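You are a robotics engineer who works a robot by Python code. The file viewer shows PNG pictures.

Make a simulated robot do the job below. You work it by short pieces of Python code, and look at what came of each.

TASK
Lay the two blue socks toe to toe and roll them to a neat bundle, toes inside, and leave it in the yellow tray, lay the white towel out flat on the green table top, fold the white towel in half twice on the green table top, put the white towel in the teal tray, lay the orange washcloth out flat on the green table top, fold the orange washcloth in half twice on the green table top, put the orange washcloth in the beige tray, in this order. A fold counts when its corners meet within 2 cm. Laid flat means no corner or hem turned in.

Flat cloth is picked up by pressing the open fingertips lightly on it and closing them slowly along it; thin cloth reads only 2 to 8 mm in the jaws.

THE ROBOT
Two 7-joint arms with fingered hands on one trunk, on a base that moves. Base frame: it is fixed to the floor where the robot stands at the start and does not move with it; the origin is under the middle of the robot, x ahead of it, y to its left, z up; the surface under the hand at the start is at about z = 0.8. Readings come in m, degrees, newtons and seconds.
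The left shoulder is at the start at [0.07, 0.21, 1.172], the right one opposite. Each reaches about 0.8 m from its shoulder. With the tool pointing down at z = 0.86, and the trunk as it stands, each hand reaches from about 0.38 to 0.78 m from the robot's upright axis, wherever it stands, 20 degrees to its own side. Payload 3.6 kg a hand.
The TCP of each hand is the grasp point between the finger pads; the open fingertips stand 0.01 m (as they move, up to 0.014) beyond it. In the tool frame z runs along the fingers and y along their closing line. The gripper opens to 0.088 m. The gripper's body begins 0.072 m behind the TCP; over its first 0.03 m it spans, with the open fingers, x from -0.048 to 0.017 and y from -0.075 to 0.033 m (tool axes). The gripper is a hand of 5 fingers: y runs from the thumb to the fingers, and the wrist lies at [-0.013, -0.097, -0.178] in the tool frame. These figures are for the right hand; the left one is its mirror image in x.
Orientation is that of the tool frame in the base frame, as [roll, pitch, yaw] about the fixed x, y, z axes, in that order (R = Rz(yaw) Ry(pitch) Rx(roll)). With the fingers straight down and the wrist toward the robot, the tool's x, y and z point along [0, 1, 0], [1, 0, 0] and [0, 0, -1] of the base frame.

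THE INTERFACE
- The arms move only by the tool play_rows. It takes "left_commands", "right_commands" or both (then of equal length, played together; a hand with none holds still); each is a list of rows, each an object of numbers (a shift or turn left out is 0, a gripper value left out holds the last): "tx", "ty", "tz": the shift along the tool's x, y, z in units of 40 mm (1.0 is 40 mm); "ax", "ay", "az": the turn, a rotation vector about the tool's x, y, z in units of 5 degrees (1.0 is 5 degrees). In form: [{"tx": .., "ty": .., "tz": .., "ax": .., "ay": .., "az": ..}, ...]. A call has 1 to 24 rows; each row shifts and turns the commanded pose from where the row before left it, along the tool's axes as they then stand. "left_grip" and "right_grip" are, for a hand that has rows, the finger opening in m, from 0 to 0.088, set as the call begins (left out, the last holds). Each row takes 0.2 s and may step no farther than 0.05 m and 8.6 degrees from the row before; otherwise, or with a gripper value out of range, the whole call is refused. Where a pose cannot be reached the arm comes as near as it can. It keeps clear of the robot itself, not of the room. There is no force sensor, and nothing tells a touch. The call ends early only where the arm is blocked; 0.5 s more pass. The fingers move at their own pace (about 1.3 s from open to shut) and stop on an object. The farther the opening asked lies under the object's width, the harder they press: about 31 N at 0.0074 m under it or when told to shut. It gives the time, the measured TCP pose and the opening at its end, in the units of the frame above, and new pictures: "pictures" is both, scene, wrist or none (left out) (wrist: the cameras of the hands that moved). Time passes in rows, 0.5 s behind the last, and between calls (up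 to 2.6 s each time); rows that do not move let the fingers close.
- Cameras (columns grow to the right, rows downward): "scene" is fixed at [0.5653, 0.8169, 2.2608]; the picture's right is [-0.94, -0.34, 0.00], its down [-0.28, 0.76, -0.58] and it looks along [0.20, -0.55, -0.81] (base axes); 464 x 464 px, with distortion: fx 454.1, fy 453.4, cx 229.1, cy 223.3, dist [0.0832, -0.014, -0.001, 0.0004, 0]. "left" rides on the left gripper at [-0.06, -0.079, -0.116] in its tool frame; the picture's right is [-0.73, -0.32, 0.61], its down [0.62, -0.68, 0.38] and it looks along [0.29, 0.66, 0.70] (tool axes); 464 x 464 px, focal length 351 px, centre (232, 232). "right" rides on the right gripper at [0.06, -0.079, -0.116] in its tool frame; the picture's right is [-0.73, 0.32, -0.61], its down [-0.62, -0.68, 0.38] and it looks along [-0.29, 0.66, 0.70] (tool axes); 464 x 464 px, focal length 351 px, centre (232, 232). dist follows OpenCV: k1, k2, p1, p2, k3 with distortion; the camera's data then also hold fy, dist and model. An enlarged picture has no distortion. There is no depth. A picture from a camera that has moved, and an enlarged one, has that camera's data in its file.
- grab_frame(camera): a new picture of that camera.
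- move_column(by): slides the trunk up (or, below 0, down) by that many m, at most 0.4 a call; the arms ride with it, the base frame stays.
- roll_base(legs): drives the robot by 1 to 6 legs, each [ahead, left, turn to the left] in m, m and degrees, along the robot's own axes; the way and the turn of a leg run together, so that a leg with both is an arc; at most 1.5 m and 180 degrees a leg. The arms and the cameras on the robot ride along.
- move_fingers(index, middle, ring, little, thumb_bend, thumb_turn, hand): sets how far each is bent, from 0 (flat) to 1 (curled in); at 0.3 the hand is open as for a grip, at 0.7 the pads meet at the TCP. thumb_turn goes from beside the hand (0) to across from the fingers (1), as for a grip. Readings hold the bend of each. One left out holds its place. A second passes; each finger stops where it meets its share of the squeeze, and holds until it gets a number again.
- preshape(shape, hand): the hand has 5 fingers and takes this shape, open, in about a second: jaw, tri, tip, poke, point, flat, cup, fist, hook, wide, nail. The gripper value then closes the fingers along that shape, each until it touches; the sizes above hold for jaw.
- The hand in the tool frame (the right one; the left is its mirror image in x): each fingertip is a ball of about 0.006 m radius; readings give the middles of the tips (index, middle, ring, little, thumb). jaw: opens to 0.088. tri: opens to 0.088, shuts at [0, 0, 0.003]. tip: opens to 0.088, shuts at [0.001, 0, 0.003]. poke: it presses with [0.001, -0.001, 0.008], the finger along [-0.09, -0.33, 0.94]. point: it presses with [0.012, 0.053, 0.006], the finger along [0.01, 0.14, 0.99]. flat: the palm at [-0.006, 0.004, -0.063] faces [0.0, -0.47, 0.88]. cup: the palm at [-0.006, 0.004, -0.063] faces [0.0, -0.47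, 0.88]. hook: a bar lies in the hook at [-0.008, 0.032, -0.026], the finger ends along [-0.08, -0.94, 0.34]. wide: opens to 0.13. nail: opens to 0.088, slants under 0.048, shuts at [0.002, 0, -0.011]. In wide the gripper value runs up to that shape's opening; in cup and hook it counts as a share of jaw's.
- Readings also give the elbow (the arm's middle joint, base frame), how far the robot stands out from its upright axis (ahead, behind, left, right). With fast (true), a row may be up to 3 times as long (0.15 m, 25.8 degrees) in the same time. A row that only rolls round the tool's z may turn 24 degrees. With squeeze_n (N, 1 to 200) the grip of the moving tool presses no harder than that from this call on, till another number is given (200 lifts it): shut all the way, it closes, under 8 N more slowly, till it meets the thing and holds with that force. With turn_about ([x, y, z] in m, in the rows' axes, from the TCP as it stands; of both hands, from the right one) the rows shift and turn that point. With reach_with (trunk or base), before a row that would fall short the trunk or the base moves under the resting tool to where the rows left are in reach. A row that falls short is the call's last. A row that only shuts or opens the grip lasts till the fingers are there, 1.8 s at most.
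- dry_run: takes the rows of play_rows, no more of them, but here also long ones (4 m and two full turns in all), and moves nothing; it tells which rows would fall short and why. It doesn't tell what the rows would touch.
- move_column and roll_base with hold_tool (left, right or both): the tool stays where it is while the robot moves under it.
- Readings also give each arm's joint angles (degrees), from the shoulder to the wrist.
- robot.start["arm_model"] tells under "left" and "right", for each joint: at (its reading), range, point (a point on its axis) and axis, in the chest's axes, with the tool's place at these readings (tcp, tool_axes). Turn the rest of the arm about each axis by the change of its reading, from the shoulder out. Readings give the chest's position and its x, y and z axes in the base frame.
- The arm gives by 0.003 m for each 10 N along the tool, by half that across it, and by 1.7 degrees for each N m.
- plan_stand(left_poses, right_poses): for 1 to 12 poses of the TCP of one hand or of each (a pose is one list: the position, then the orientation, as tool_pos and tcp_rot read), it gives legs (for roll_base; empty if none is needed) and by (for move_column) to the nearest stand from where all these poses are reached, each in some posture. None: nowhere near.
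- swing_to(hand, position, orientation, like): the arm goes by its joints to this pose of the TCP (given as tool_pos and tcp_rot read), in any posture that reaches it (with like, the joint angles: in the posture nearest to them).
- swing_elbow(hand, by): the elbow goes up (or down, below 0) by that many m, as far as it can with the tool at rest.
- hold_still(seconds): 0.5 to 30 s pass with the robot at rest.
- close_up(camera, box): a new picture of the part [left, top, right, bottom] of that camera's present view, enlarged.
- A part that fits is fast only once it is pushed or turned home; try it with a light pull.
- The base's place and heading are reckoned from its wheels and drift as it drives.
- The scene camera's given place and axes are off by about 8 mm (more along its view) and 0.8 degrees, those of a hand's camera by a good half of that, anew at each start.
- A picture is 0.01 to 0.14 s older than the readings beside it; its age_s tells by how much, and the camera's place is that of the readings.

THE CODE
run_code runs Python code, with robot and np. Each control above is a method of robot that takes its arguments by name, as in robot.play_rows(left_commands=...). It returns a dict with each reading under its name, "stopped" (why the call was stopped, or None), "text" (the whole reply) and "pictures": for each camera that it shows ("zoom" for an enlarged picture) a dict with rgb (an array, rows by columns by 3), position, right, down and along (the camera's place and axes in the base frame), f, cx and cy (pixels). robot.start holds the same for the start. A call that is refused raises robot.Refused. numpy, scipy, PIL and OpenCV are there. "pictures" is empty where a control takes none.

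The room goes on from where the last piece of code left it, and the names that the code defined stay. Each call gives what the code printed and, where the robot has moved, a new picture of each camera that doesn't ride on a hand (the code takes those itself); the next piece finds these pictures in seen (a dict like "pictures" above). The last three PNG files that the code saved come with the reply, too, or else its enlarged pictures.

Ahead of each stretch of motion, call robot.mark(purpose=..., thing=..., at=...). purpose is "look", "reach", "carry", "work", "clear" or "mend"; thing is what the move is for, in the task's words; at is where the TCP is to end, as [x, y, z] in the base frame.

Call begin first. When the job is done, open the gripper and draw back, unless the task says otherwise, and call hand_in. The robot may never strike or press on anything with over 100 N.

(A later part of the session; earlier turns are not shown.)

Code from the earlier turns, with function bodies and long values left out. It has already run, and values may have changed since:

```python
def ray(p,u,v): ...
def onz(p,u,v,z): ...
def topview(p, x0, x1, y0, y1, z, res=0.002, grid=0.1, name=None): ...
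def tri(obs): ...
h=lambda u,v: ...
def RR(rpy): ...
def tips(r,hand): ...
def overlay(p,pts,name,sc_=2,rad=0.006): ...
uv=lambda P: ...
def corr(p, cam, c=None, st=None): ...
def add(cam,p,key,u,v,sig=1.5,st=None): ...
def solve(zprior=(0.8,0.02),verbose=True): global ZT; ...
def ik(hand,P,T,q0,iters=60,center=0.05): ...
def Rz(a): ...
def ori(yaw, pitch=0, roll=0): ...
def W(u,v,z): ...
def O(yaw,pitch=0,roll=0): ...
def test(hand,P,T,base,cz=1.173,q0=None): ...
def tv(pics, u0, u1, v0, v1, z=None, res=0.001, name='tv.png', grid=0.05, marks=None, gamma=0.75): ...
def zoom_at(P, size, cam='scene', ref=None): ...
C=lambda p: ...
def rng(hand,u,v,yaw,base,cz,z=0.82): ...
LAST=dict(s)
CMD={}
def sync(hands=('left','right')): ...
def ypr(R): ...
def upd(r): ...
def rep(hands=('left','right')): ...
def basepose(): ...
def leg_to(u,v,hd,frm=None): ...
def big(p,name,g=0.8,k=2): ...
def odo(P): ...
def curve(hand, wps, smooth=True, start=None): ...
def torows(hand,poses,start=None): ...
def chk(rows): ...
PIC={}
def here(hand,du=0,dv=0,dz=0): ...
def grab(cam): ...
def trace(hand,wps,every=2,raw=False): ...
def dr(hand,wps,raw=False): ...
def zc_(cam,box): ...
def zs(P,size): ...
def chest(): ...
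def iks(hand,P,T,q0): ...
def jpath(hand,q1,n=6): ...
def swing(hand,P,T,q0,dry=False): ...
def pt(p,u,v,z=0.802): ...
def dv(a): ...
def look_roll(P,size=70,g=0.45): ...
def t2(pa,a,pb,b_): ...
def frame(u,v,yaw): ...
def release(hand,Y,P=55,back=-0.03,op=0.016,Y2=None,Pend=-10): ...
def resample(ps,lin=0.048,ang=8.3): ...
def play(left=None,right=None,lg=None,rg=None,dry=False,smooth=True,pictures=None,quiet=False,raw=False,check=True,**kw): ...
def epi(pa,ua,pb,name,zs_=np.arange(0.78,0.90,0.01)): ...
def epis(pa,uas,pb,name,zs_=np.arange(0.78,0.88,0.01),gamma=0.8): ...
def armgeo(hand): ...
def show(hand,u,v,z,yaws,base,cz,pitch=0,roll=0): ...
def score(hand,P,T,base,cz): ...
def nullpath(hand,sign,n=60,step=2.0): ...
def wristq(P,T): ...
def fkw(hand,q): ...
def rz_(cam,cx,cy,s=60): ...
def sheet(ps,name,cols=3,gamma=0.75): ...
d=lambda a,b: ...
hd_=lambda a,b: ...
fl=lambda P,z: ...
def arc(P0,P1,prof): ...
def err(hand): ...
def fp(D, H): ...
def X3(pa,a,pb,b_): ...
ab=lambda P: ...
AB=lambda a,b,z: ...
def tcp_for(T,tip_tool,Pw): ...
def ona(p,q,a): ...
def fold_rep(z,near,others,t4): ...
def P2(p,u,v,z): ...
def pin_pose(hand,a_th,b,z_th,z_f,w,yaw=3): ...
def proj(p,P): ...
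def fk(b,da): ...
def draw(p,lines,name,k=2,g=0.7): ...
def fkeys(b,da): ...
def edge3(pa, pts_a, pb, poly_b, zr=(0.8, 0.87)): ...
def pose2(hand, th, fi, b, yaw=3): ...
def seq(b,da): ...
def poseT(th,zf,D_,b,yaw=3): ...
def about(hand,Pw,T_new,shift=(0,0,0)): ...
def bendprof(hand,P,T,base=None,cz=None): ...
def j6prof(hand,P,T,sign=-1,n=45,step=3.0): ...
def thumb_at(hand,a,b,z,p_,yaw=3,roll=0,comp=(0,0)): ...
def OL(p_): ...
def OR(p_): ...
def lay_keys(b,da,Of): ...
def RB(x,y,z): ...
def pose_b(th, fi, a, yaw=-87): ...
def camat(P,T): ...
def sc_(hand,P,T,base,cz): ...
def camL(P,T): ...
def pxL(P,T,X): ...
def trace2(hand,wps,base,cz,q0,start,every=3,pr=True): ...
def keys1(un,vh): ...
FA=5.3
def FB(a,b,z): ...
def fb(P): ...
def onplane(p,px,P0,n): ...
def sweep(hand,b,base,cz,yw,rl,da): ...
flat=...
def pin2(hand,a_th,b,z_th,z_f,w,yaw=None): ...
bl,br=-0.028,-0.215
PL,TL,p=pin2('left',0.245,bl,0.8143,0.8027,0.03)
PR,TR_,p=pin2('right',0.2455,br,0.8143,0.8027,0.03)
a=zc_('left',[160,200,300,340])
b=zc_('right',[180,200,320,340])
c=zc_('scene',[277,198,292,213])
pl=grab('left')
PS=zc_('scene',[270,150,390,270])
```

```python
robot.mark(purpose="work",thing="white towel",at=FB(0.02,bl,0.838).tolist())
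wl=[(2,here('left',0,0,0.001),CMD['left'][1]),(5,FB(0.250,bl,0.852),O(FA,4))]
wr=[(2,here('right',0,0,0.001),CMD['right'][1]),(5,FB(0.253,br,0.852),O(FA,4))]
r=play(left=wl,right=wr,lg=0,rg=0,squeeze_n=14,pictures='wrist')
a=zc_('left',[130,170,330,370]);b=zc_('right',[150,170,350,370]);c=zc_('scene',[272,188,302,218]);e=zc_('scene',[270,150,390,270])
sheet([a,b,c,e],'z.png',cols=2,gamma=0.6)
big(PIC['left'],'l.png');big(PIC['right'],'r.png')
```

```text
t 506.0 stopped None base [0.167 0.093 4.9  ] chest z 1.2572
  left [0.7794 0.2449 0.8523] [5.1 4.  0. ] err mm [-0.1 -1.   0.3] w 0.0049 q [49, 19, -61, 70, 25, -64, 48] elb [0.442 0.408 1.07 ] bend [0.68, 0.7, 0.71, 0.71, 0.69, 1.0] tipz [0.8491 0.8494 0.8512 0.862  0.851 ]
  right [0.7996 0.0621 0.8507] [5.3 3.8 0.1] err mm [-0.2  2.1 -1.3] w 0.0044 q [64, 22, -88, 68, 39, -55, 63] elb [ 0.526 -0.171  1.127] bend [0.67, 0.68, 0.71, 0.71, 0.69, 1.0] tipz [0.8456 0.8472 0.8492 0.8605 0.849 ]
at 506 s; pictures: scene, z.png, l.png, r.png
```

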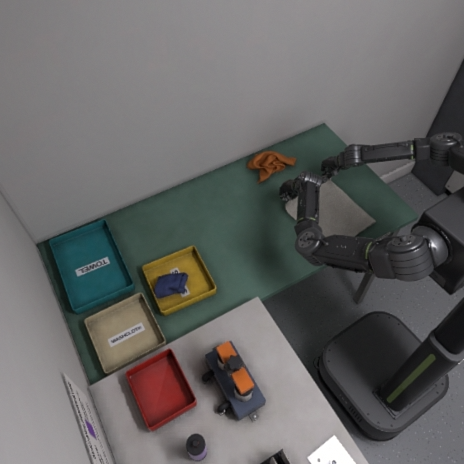

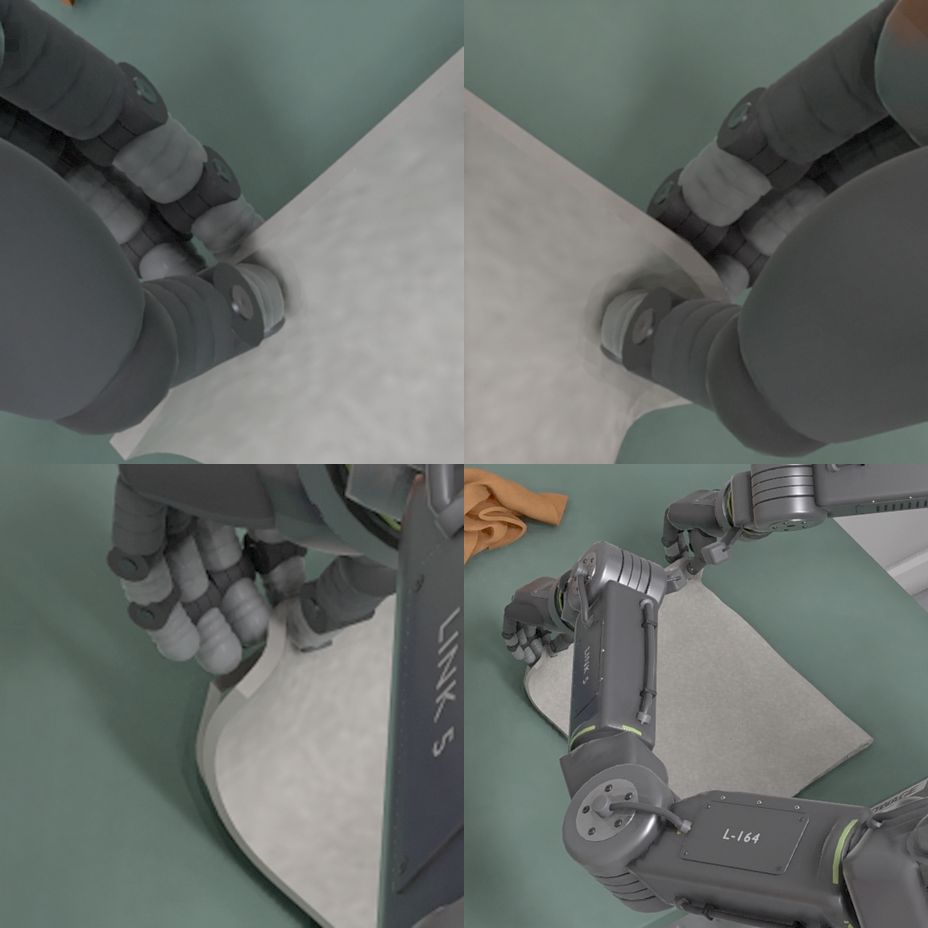

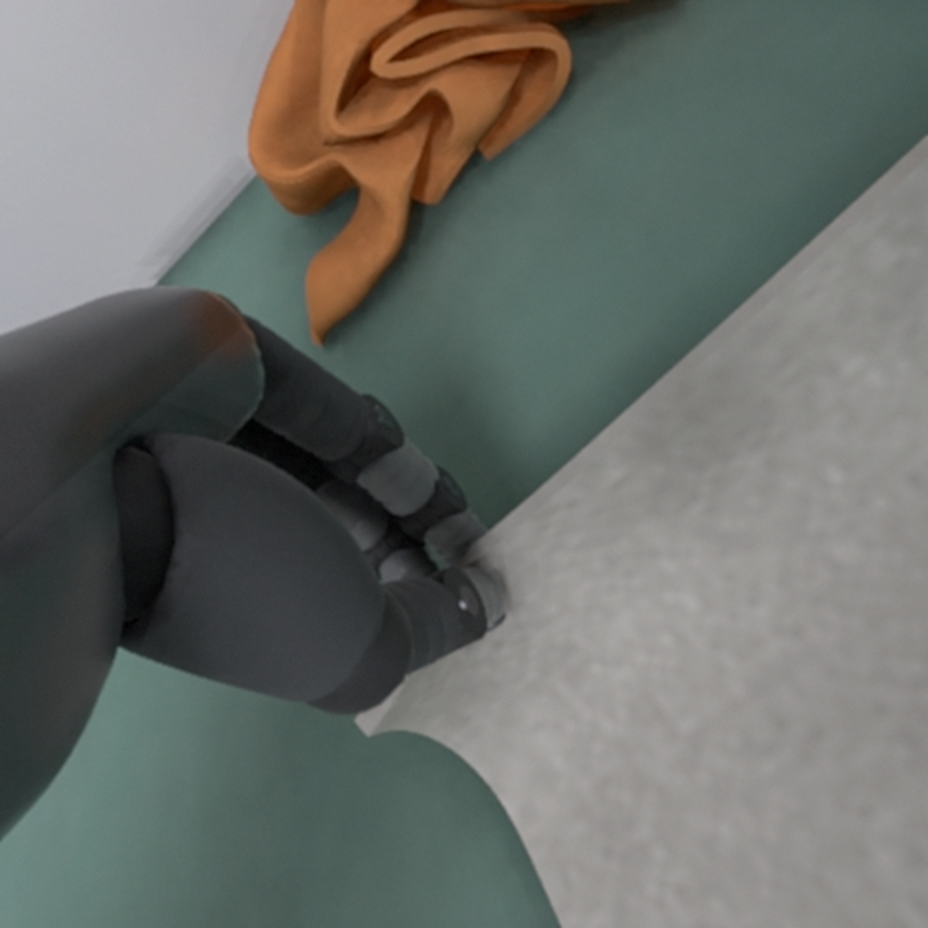

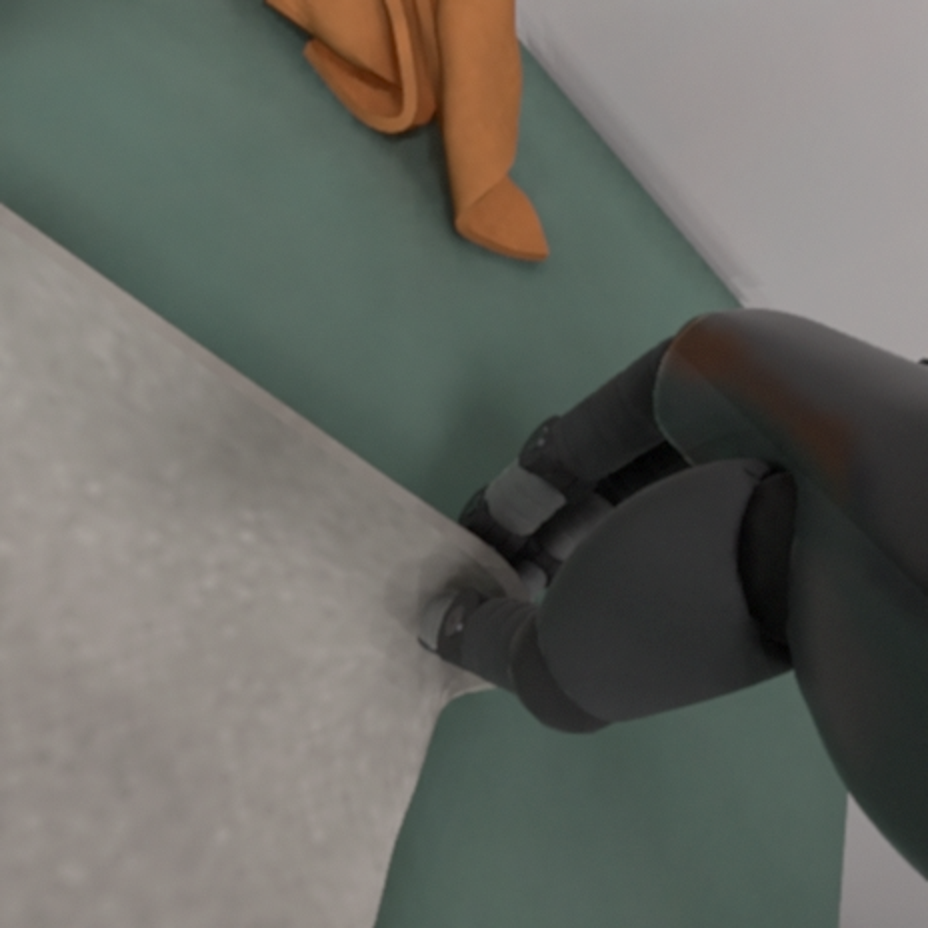

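```python
c=zc_('scene',[279,194,297,212]);big(c,'s.png',0.55)
P_,T_=CMD['left']
draw(c,[([FB(a,-0.0035,0.802) for a in (0.296,0.27,0.25,0.23,0.21,0.19)],'red'),([FB(0.255,-0.003,z) for z in (0.81,0.82,0.83,0.84,0.85)],'blue'),(list(tips(LAST,'left')),'yellow')],'z.png',g=0.55)
print(LAST['left_fingertips'],LAST['right_fingertips'])
```

```text
[[-0.0034, 0.0094, 0.0026], [0.0097, 0.0064, 0.0025], [0.0234, 0.0021, 0.001], [0.0361, 0.0042, -0.01], [-0.0019, -0.0038, 0.0016]] [[0.0038, 0.0089, 0.0045], [-0.008, 0.0089, 0.0029], [-0.023, 0.0025, 0.0013], [-0.0353, 0.0046, -0.0102], [0.002, -0.0047, 0.002]]
at 506 s; pictures: s.png, z.png
```

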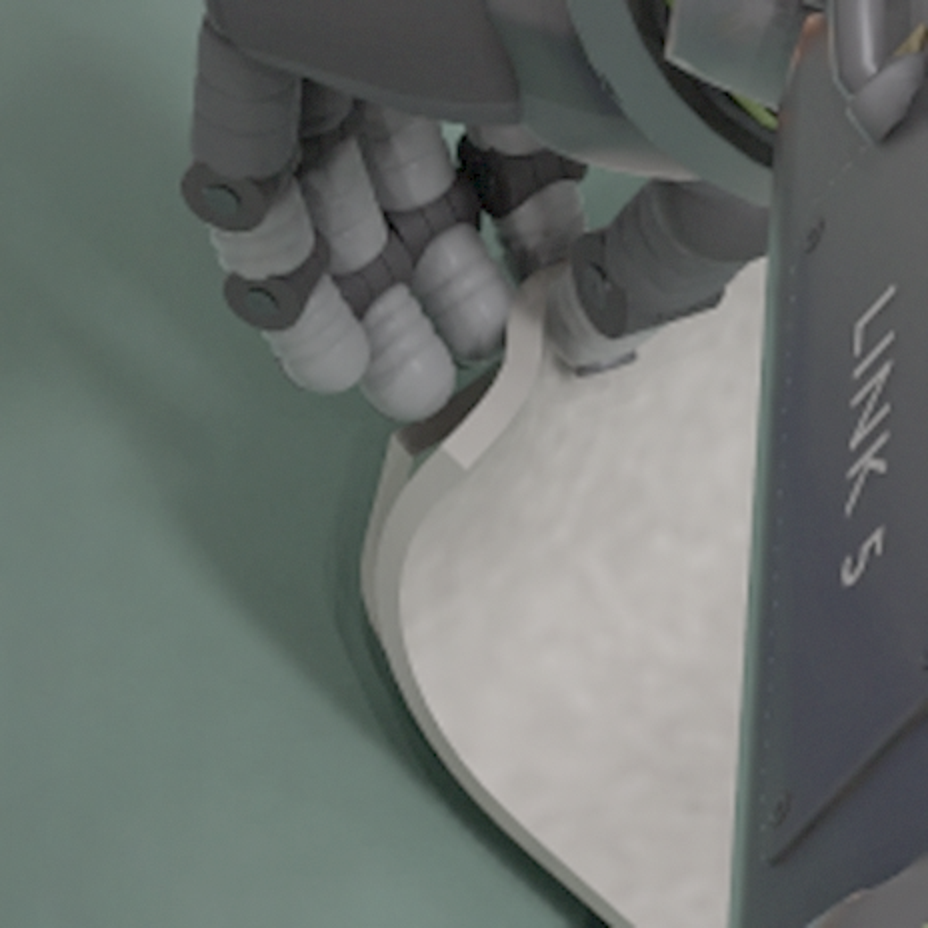

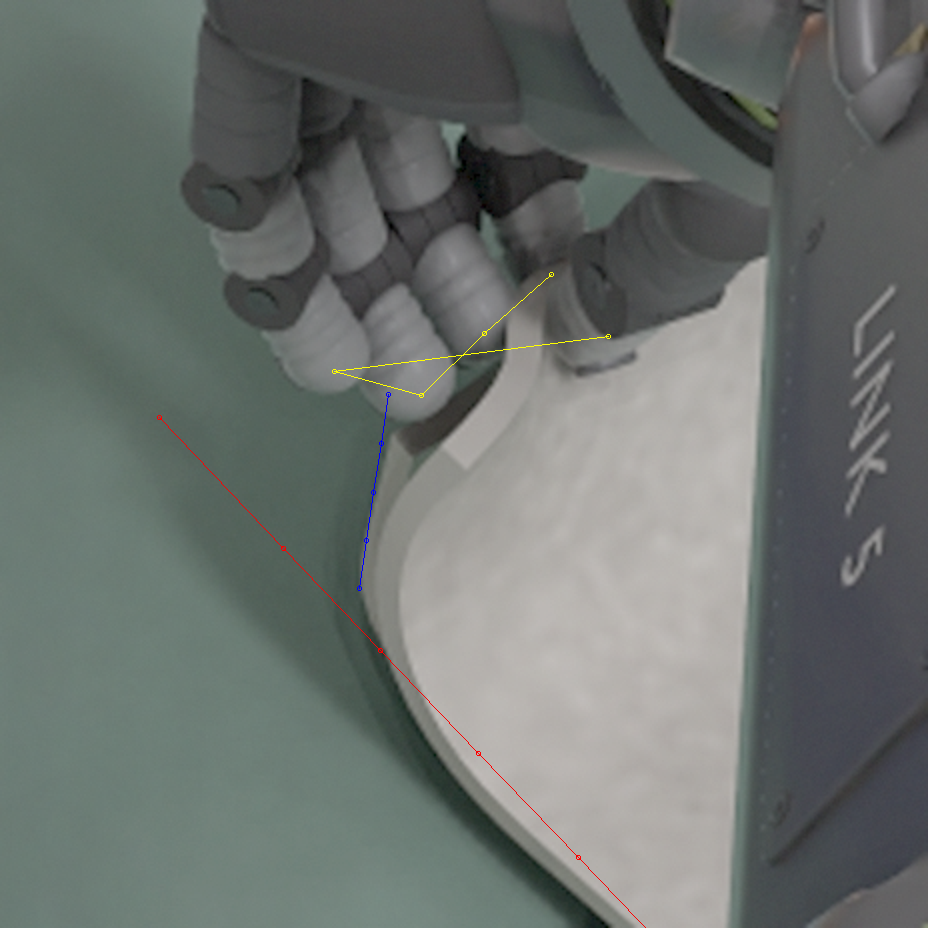

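```python
wl=[(4,FB(0.183,bl,0.895),O(FA,-13)),(4,FB(0.118,bl-0.001,0.895),O(FA-2,-28,-2)),(5,FB(0.055,bl-0.001,0.868),O(FA-3,-43,-3))]
wr=[(4,FB(0.190,br,0.893),O(FA,-13)),(4,FB(0.128,br-0.001,0.893),O(FA+1,-28,1)),(5,FB(0.068,br-0.001,0.868),O(FA+2,-43,2))]
fin_l=[(3,FB(0.005,bl,0.838),O(FA-3,-48,-3))];fin_r=[(3,FB(0.015,br,0.838),O(FA+2,-48,2))]
trace('left',wl+fin_l,every=4);trace('right',wr+fin_r,every=4)
if play(left=wl+fin_l,right=wr+fin_r,dry=True):
    r=play(left=wl,right=wr,pictures='wrist')
    zt=zc_('scene',[290,180,390,280]);big(zt,'s.png',0.6);big(PIC['left'],'l.png',0.6);big(PIC['right'],'r.png',0.6)
```

```text
4 [ 44.  33. -71. 102.   5. -69.  73.] 0.0 0.0 elb [0.403 0.473 1.069] wr [0.578 0.24  1.046]
8 [ 23.  37. -63. 116. -25. -66.  78.] 0.0 0.0 elb [0.317 0.483 1.02 ] wr [0.478 0.239 1.006]
12 [ -1.  32. -52. 115. -57. -54.  85.] 0.0 0.0 elb [0.221 0.457 0.985] wr [0.41  0.236 0.949]
16 [-14.  30. -51. 108. -88. -52. 107.] 0.0 0.0 elb [0.158 0.439 0.983] wr [0.338 0.23  0.884]
4 [ 59.  34. -90. 100.  10. -66.  86.] 0.0 0.0 elb [ 0.501 -0.234  1.119] wr [0.604 0.029 1.044]
8 [ 35.  39. -77. 113. -23. -70.  87.] 0.0 0.0 elb [ 0.425 -0.262  1.051] wr [0.509 0.015 1.004]
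12 [  6.  34. -58. 113. -54. -58.  88.] 0.0 0.0 elb [ 0.313 -0.253  0.992] wr [0.444 0.005 0.949]
16 [-11.  30. -53. 107. -86. -54. 105.] 0.0 0.0 elb [ 0.233 -0.241  0.981] wr [ 0.369 -0.001  0.885]
16 rows: every row is in reach
t 509.3 stopped None base [0.167 0.093 4.9  ] chest z 1.2584
  left [0.5849 0.2262 0.8672] [  2.1 -42.9  -2.8] err mm [-0.5 -0.7 -0.8] w 0.0027 q [11, 39, -71, 113, -61, -65, 99] elb [0.261 0.484 1.009] bend [0.68, 0.7, 0.71, 0.71, 0.69, 1.0] tipz [0.8707 0.8682 0.8673 0.8748 0.8653]
  right [0.6155 0.0414 0.8687] [  7.5 -43.    2.1] err mm [-0.2 -0.5  0.7] w 0.0033 q [23, 40, -83, 112, -56, -73, 104] elb [ 0.376 -0.27   1.025] bend [0.67, 0.67, 0.71, 0.71, 0.69, 1.0] tipz [0.8712 0.8709 0.8684 0.8774 0.8651]
at 509 s; pictures: scene, s.png, l.png, r.png
```

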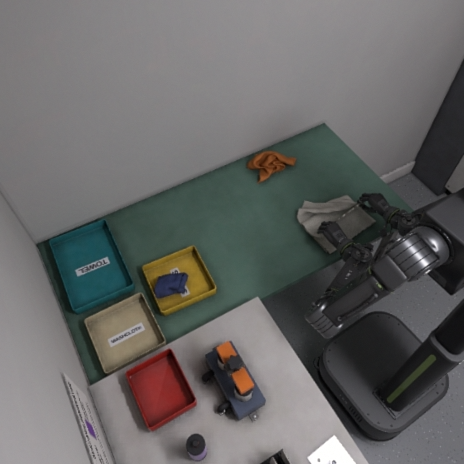

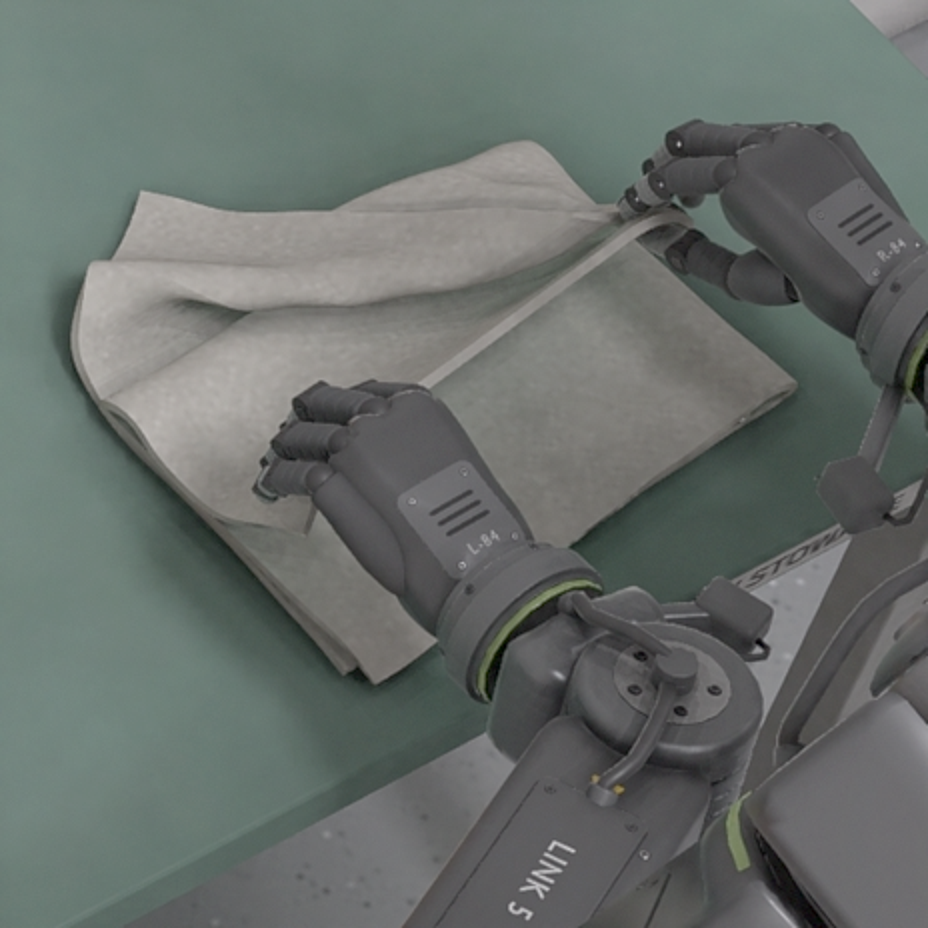

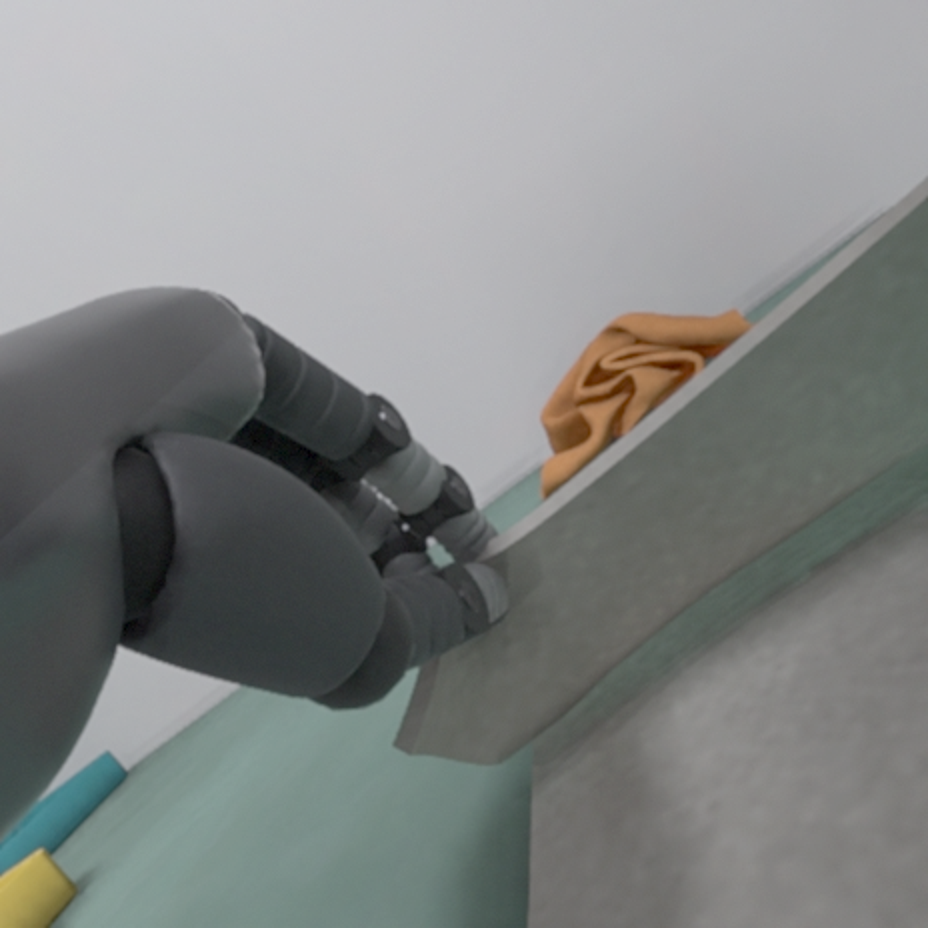

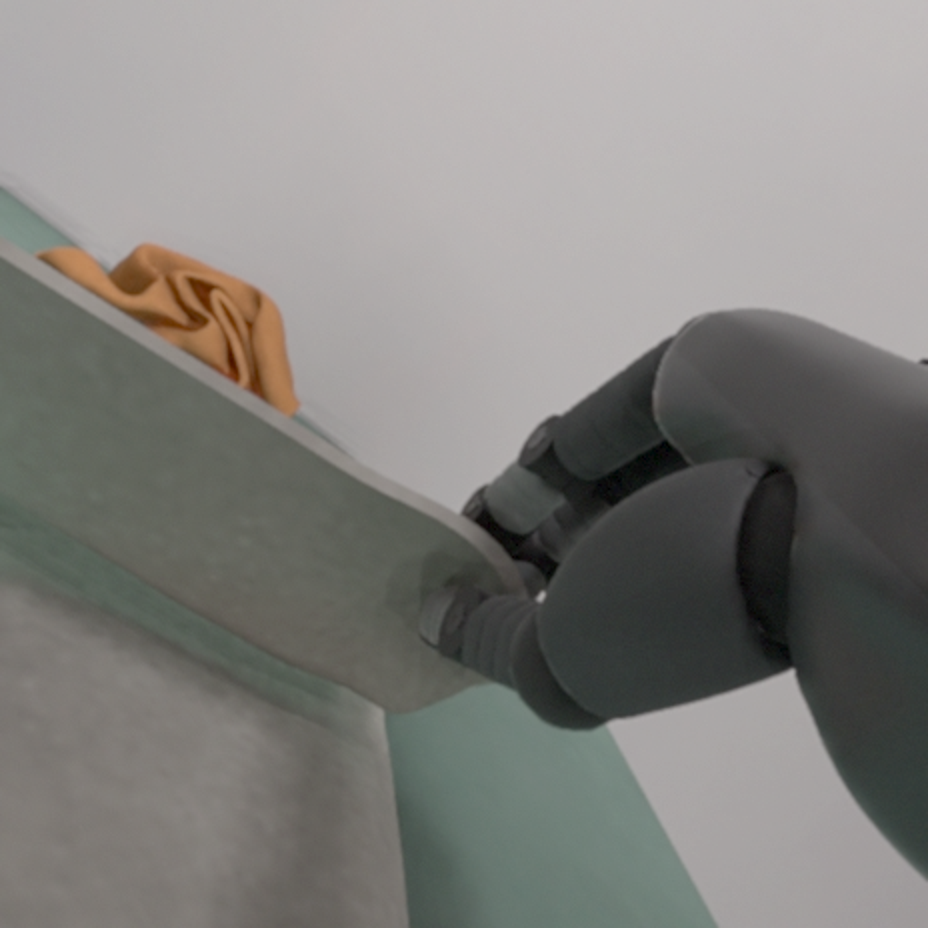

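```python
for nm,u,v,z in [('N0',343,673,0.802),('N1',376,682,0.808),('near fold',797,385,0.81),('F0',141,191,0.805),('inner fold L',100,402,0.815),('outer bend',73,330,0.815),('ridge',90,263,0.83),('R fold',520,141,0.825),('R fold2',470,160,0.822),('F1',305,532,0.855)]:
    print(nm,fb(P2(zt,u,v,z)))
za=zc_('scene',[292,195,342,245]);big(za,'s.png',0.55)
zb=zc_('scene',[330,185,375,230]);big(zb,'z.png',0.55)
print('F1',fb(X3(PIC['left'],h(403,749),zt,h(305,532))[0]))
```

```text
N0 [ 0.0026 -0.0017  0.802 ]
N1 [-0.0103 -0.0065  0.808 ]
near fold [-0.0012 -0.2481  0.81  ]
F0 [ 0.2376 -0.0918  0.805 ]
inner fold L [1.556e-01 4.000e-04 8.150e-01]
outer bend [ 0.1909 -0.0141  0.815 ]
ridge [ 0.2066 -0.0339  0.83  ]
R fold [ 0.1549 -0.2321  0.825 ]
R fold2 [ 0.1608 -0.2093  0.822 ]
F1 [ 0.041 -0.004  0.855]
F1 [ 0.042  -0.0055  0.8512]
at 509 s; pictures: s.png, z.png
```

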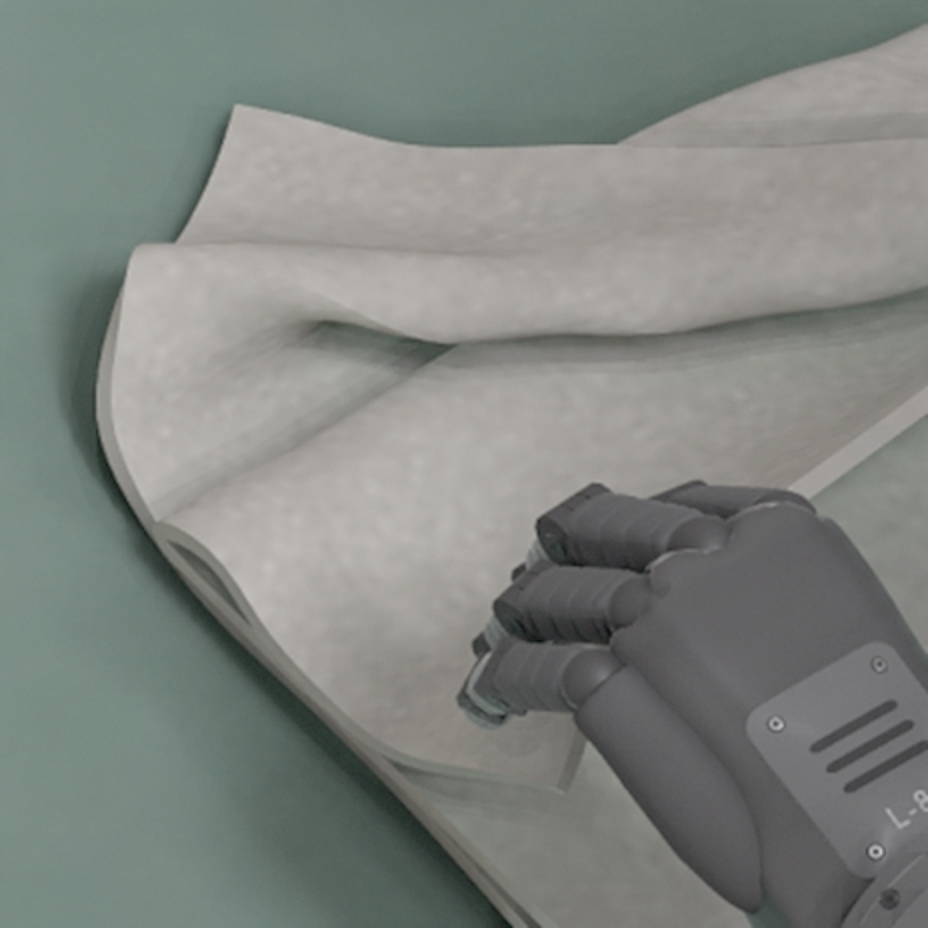

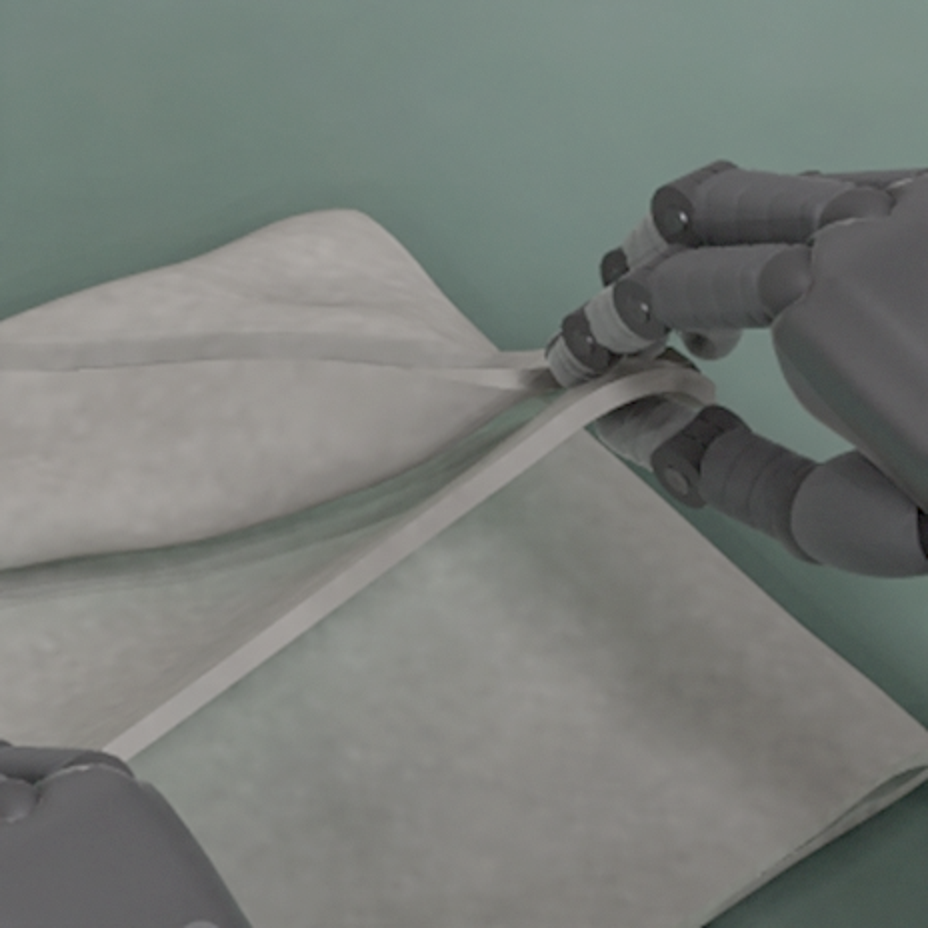

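```python
wl=[(5,FB(0.018,bl-0.001,0.864),O(FA-3,-46,-3))]
wr=[(5,FB(0.031,br-0.001,0.864),O(FA+2,-46,2))]
r=play(left=wl,right=wr,pictures='wrist')
zt=zc_('scene',[295,185,385,275]);big(zt,'s.png',0.6);big(PIC['left'],'l.png',0.6);big(PIC['right'],'r.png',0.6)
```

```text
t 511.0 stopped None base [0.167 0.093 4.9  ] chest z 1.258
  left [0.5493 0.2244 0.8628] [  2.1 -45.9  -3. ] err mm [ 0.7  0.9 -1.2] w 0.0027 q [6, 40, -73, 114, -70, -68, 103] elb [0.237 0.482 1.006] bend [0.68, 0.7, 0.71, 0.71, 0.69, 1.0] tipz [0.8667 0.8641 0.8628 0.8699 0.8608]
  right [0.5795 0.037  0.8632] [  7.2 -46.    2. ] err mm [ 0.6 -1.5 -0.8] w 0.0033 q [11, 39, -76, 113, -67, -71, 103] elb [ 0.327 -0.276  1.007] bend [0.67, 0.67, 0.71, 0.71, 0.69, 1.0] tipz [0.8662 0.8658 0.863  0.8717 0.8595]
at 511 s; pictures: scene, s.png, l.png, r.png
```

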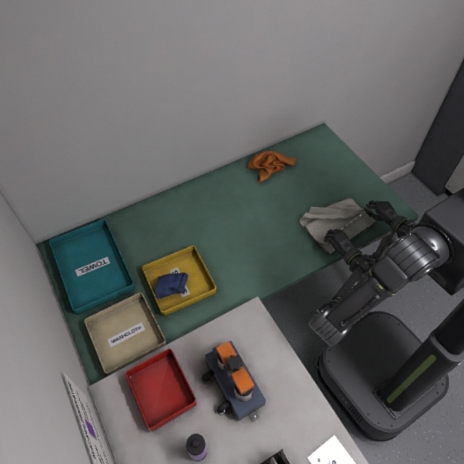

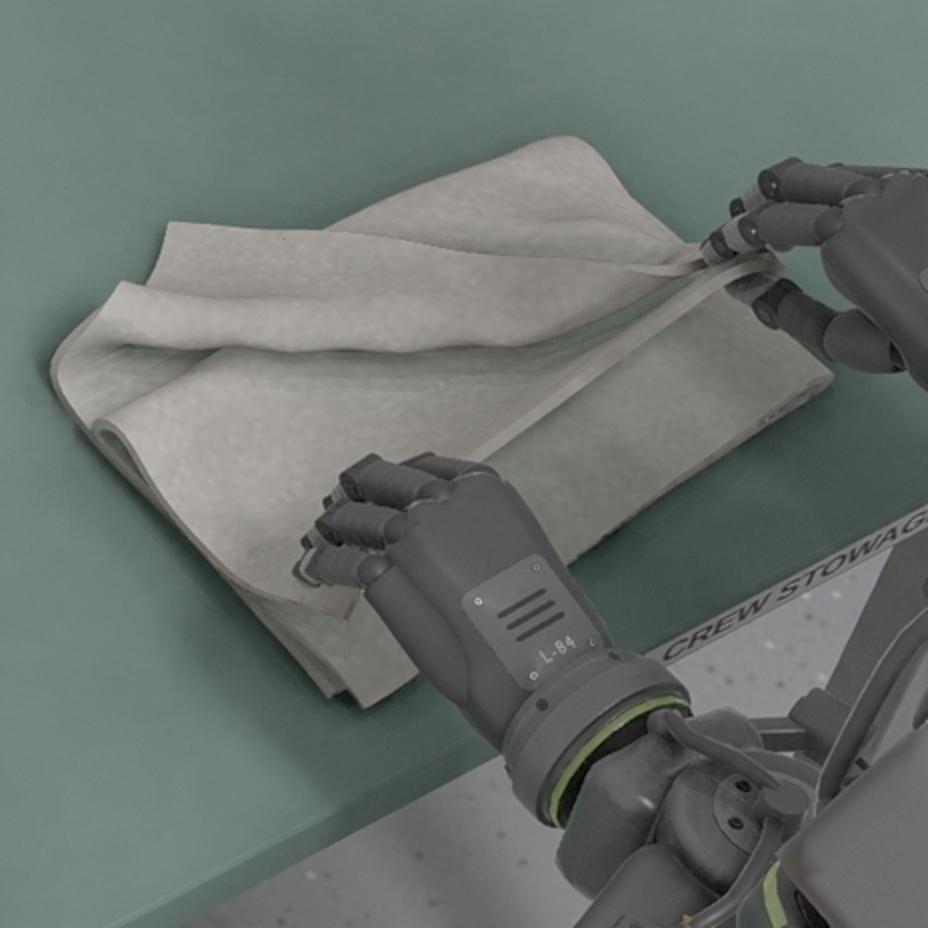

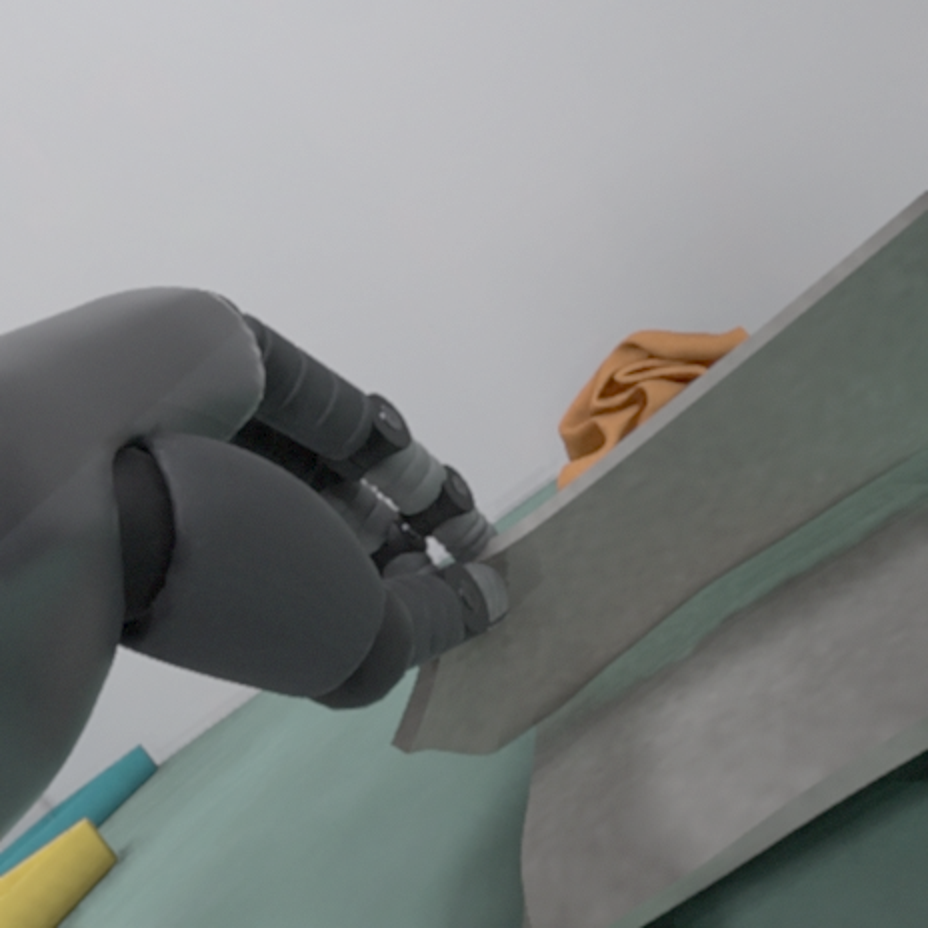

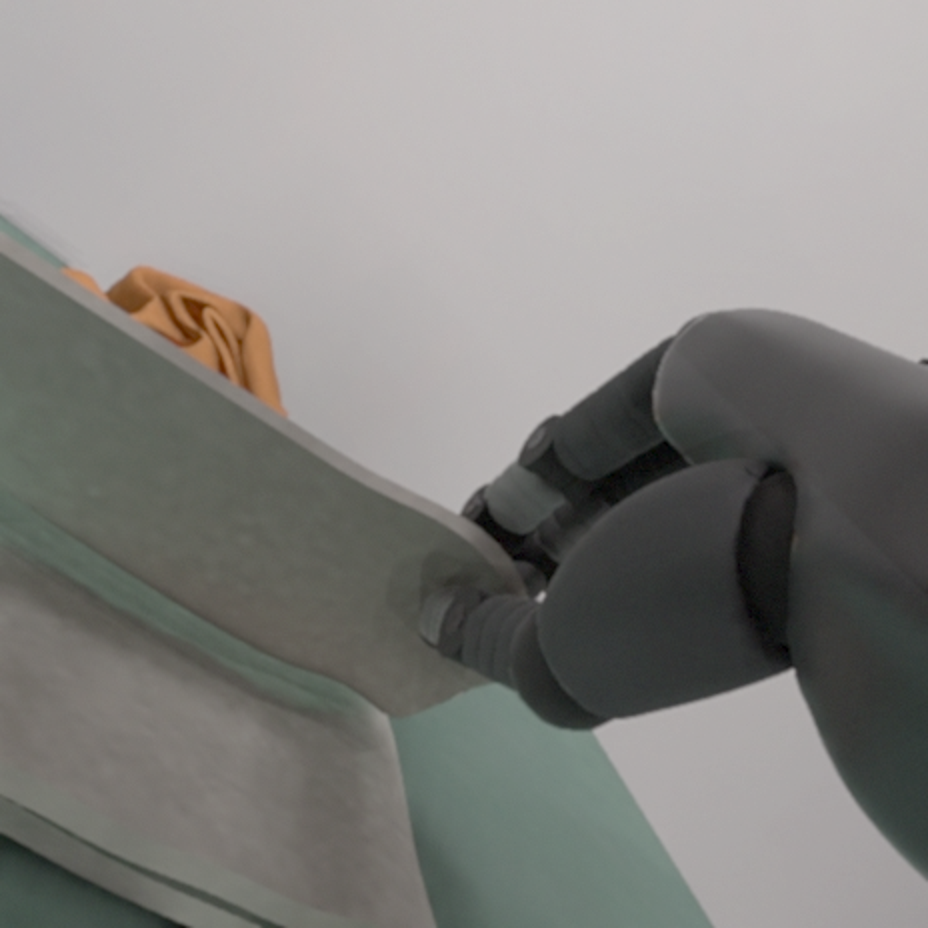

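```python
for nm,u,v,z in [('N0',328,697,0.802),('N1',364,707,0.808),('near fold',833,378,0.81),('F0',168,222,0.81),('inner fold L',95,422,0.815),('outer bend',51,372,0.812),('ridge',123,282,0.83),('R fold',565,136,0.825),('R fold2',500,155,0.822),('mid fold',340,222,0.815),('F1',345,618,0.847),('inner edge R',620,345,0.866),('R end',785,275,0.865)]:
    print(nm,fb(P2(zt,u,v,z)))
print('F1',fb(X3(PIC['left'],h(401,748),zt,h(345,618))[0]))
print('near edge: left cam',fb(P2(PIC['left'],900,752,0.808)),fb(P2(PIC['left'],650,908,0.808)),'right cam',fb(P2(PIC['right'],10,800,0.808)),fb(P2(PIC['right'],300,922,0.808)),fb(P2(PIC['right'],10,836,0.7995)))
```

```text
N0 [ 0.0024 -0.0012  0.802 ]
N1 [-0.0104 -0.0058  0.808 ]
near fold [-0.0019 -0.2477  0.81  ]
F0 [ 0.1978 -0.0896  0.81  ]
inner fold L [ 0.1384 -0.0028  0.815 ]
outer bend [ 0.1671 -0.0057  0.812 ]
ridge [ 0.1753 -0.0448  0.83  ]
R fold [ 0.1348 -0.2344  0.825 ]
R fold2 [ 0.1436 -0.2094  0.822 ]
mid fold [ 0.1575 -0.1411  0.815 ]
F1 [ 0.0071 -0.0035  0.847 ]
inner edge R [ 0.032  -0.1541  0.866 ]
R end [ 0.0214 -0.227   0.865 ]
F1 [ 0.0069 -0.0031  0.8472]
near edge: left cam [-0.009  -0.0798  0.808 ] [-0.013  -0.0325  0.808 ] right cam [-0.0019 -0.1668  0.808 ] [ 0.0036 -0.2186  0.808 ] [ 0.0024 -0.1704  0.7995]
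at 511 s; pictures: none, as the robot has not moved
```

```python
TL=O(FA-3,-48,-3);TR=O(FA+2,-48,2)
wl=[(2,FB(0.011,bl+0.001,0.860),O(FA-3,-47,-3)),(3,FB(-0.002,bl+0.002,0.837),TL)]
wr=[(2,FB(0.022,br-0.001,0.860),O(FA+2,-47,2)),(3,FB(0.012,br-0.001,0.841),TR)]
r=play(left=wl,right=wr,quiet=True)
zt0=zc_('scene',[295,185,385,275])
PL=CMD['left'][0]
wl=[(2,PL,TL),(4,PL-0.035*TL[:,2],TL),(5,FB(0.03,0.01,0.92),O(FA-10,-28,-5))]
robot.mark(purpose='mend',thing='white towel',at=FB(0.2,-0.08,0.82).tolist())
r=play(left=wl,lg=0.026,pictures='wrist')
zt=zc_('scene',[295,185,385,275]);big(zt0,'s0.png',0.6);big(zt,'s.png',0.6);big(PIC['left'],'l.png',0.6)
```

```text
t 516.8 stopped None base [0.167 0.093 4.9  ] chest z 1.2574
  left [0.5551 0.2628 0.9176] [ -4.9 -28.   -5.3] err mm [-1.9 -0.7 -2.4] w 0.027 q [8, 55, -59, 135, -29, -58, 82] elb [0.242 0.55  1.068] bend [0.59, 0.58, 0.58, 0.58, 0.58, 1.0] tipz [0.9244 0.9232 0.9237 0.9327 0.9067]
at 517 s; pictures: scene, s0.png, s.png, l.png
```

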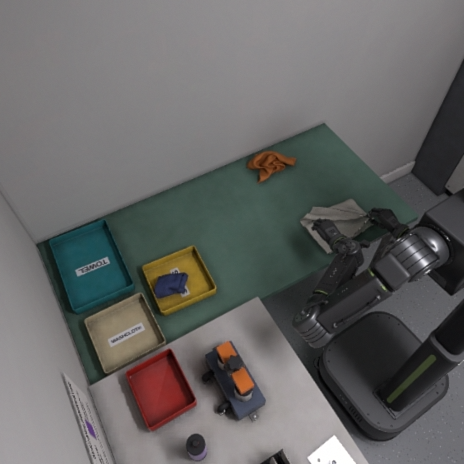

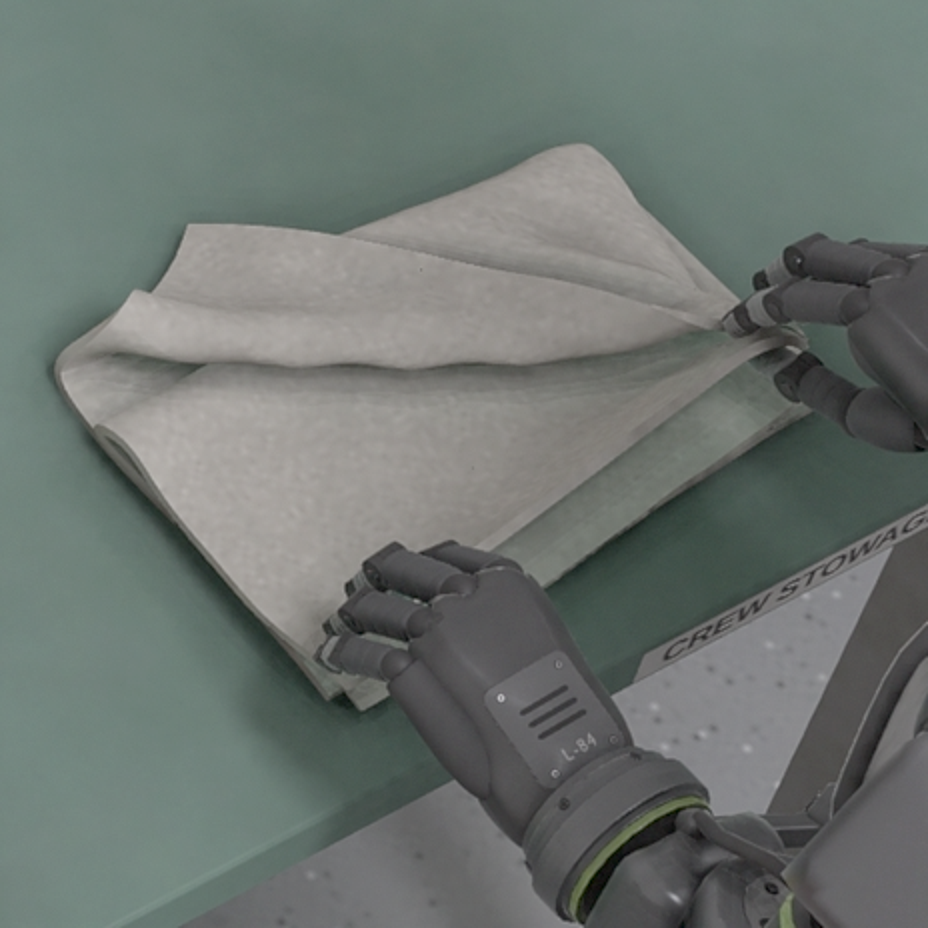

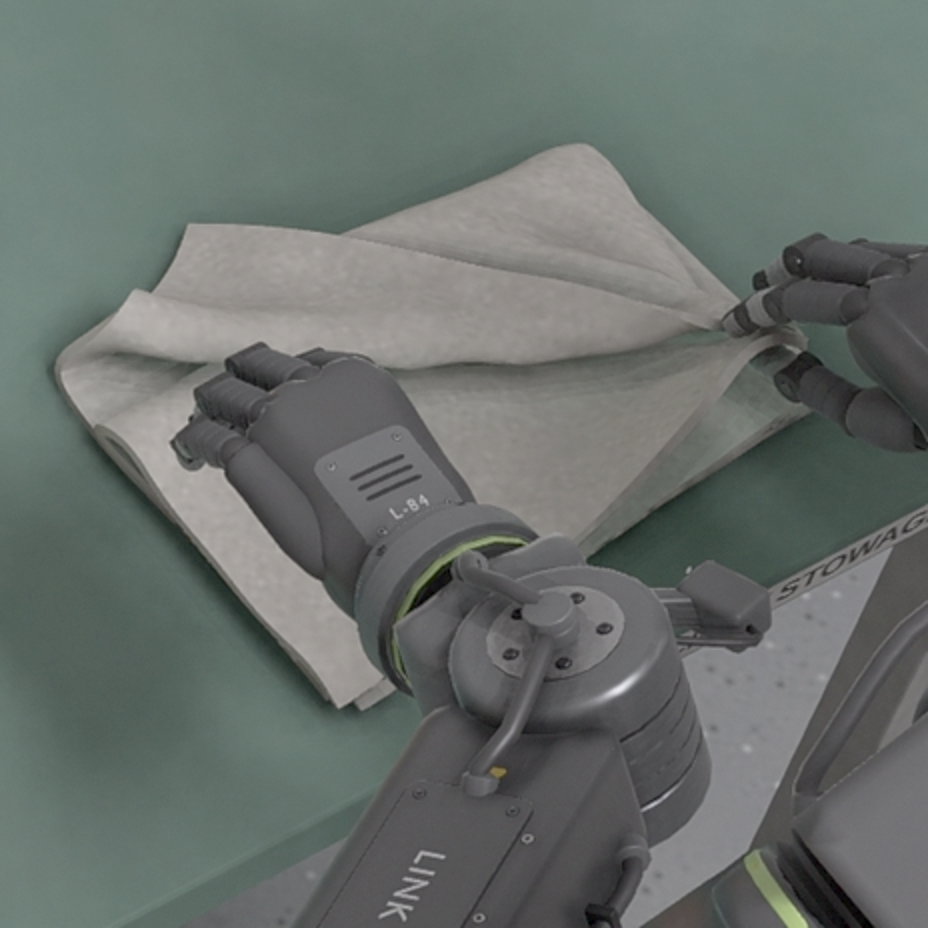

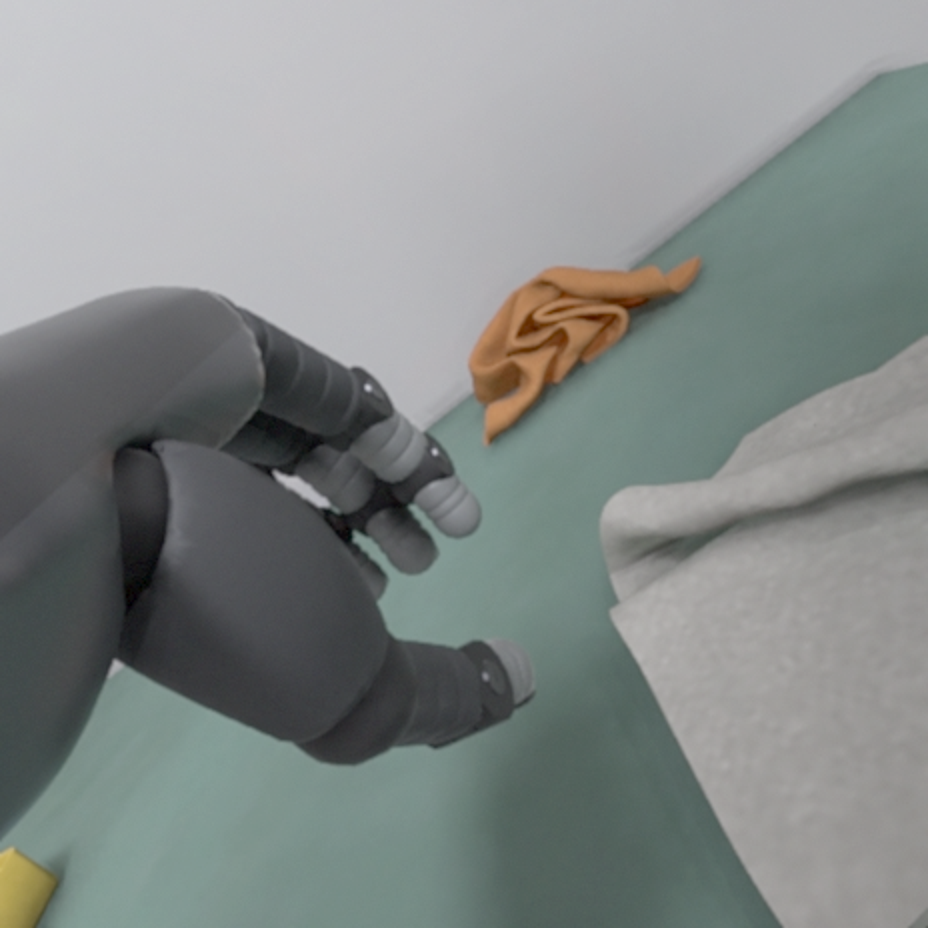

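```python
pl=PIC['left']
X0,e=X3(pl,h(746,435),zt,h(188,224));print('F0',fb(X0),e)
print('F1',fb(P2(zt,338,708,0.815)),'N1',fb(P2(zt,364,708,0.808)))
for x,e in edge3(pl,[(790,408),(840,385),(875,371)],zt,[(188,224),(260,226),(340,235),(420,252),(520,273),(620,295),(715,322)],zr=(0.80,0.86)): print('long edge',fb(x),round(e,2))
for x,e in edge3(pl,[(730,457),(712,478)],zt,[(188,224),(175,258),(152,292)],zr=(0.80,0.86)): print('hem',fb(x),round(e,2))
print('ridge',fb(X3(pl,h(622,490),zt,h(135,290))[0]))
za=zc_('scene',[298,196,332,230]);big(za,'s.png',0.55)
zl=zc_('left',[290,160,464,334]);big(zl,'l.png',0.55)
```

```text
F0 [ 0.1963 -0.1002  0.8029] 0.0004
F1 [-0.008  0.006  0.815] N1 [-0.0107 -0.0055  0.808 ]
long edge [ 0.172  -0.1157  0.8154] 0.02
long edge [ 0.1511 -0.1295  0.8228] 0.06
long edge [ 0.1371 -0.137   0.8274] 0.04
hem [ 0.1875 -0.0867  0.8046] 0.12
hem [ 0.1807 -0.0733  0.806 ] 0.11
ridge [ 0.1638 -0.0383  0.8402]
at 517 s; pictures: s.png, l.png
```

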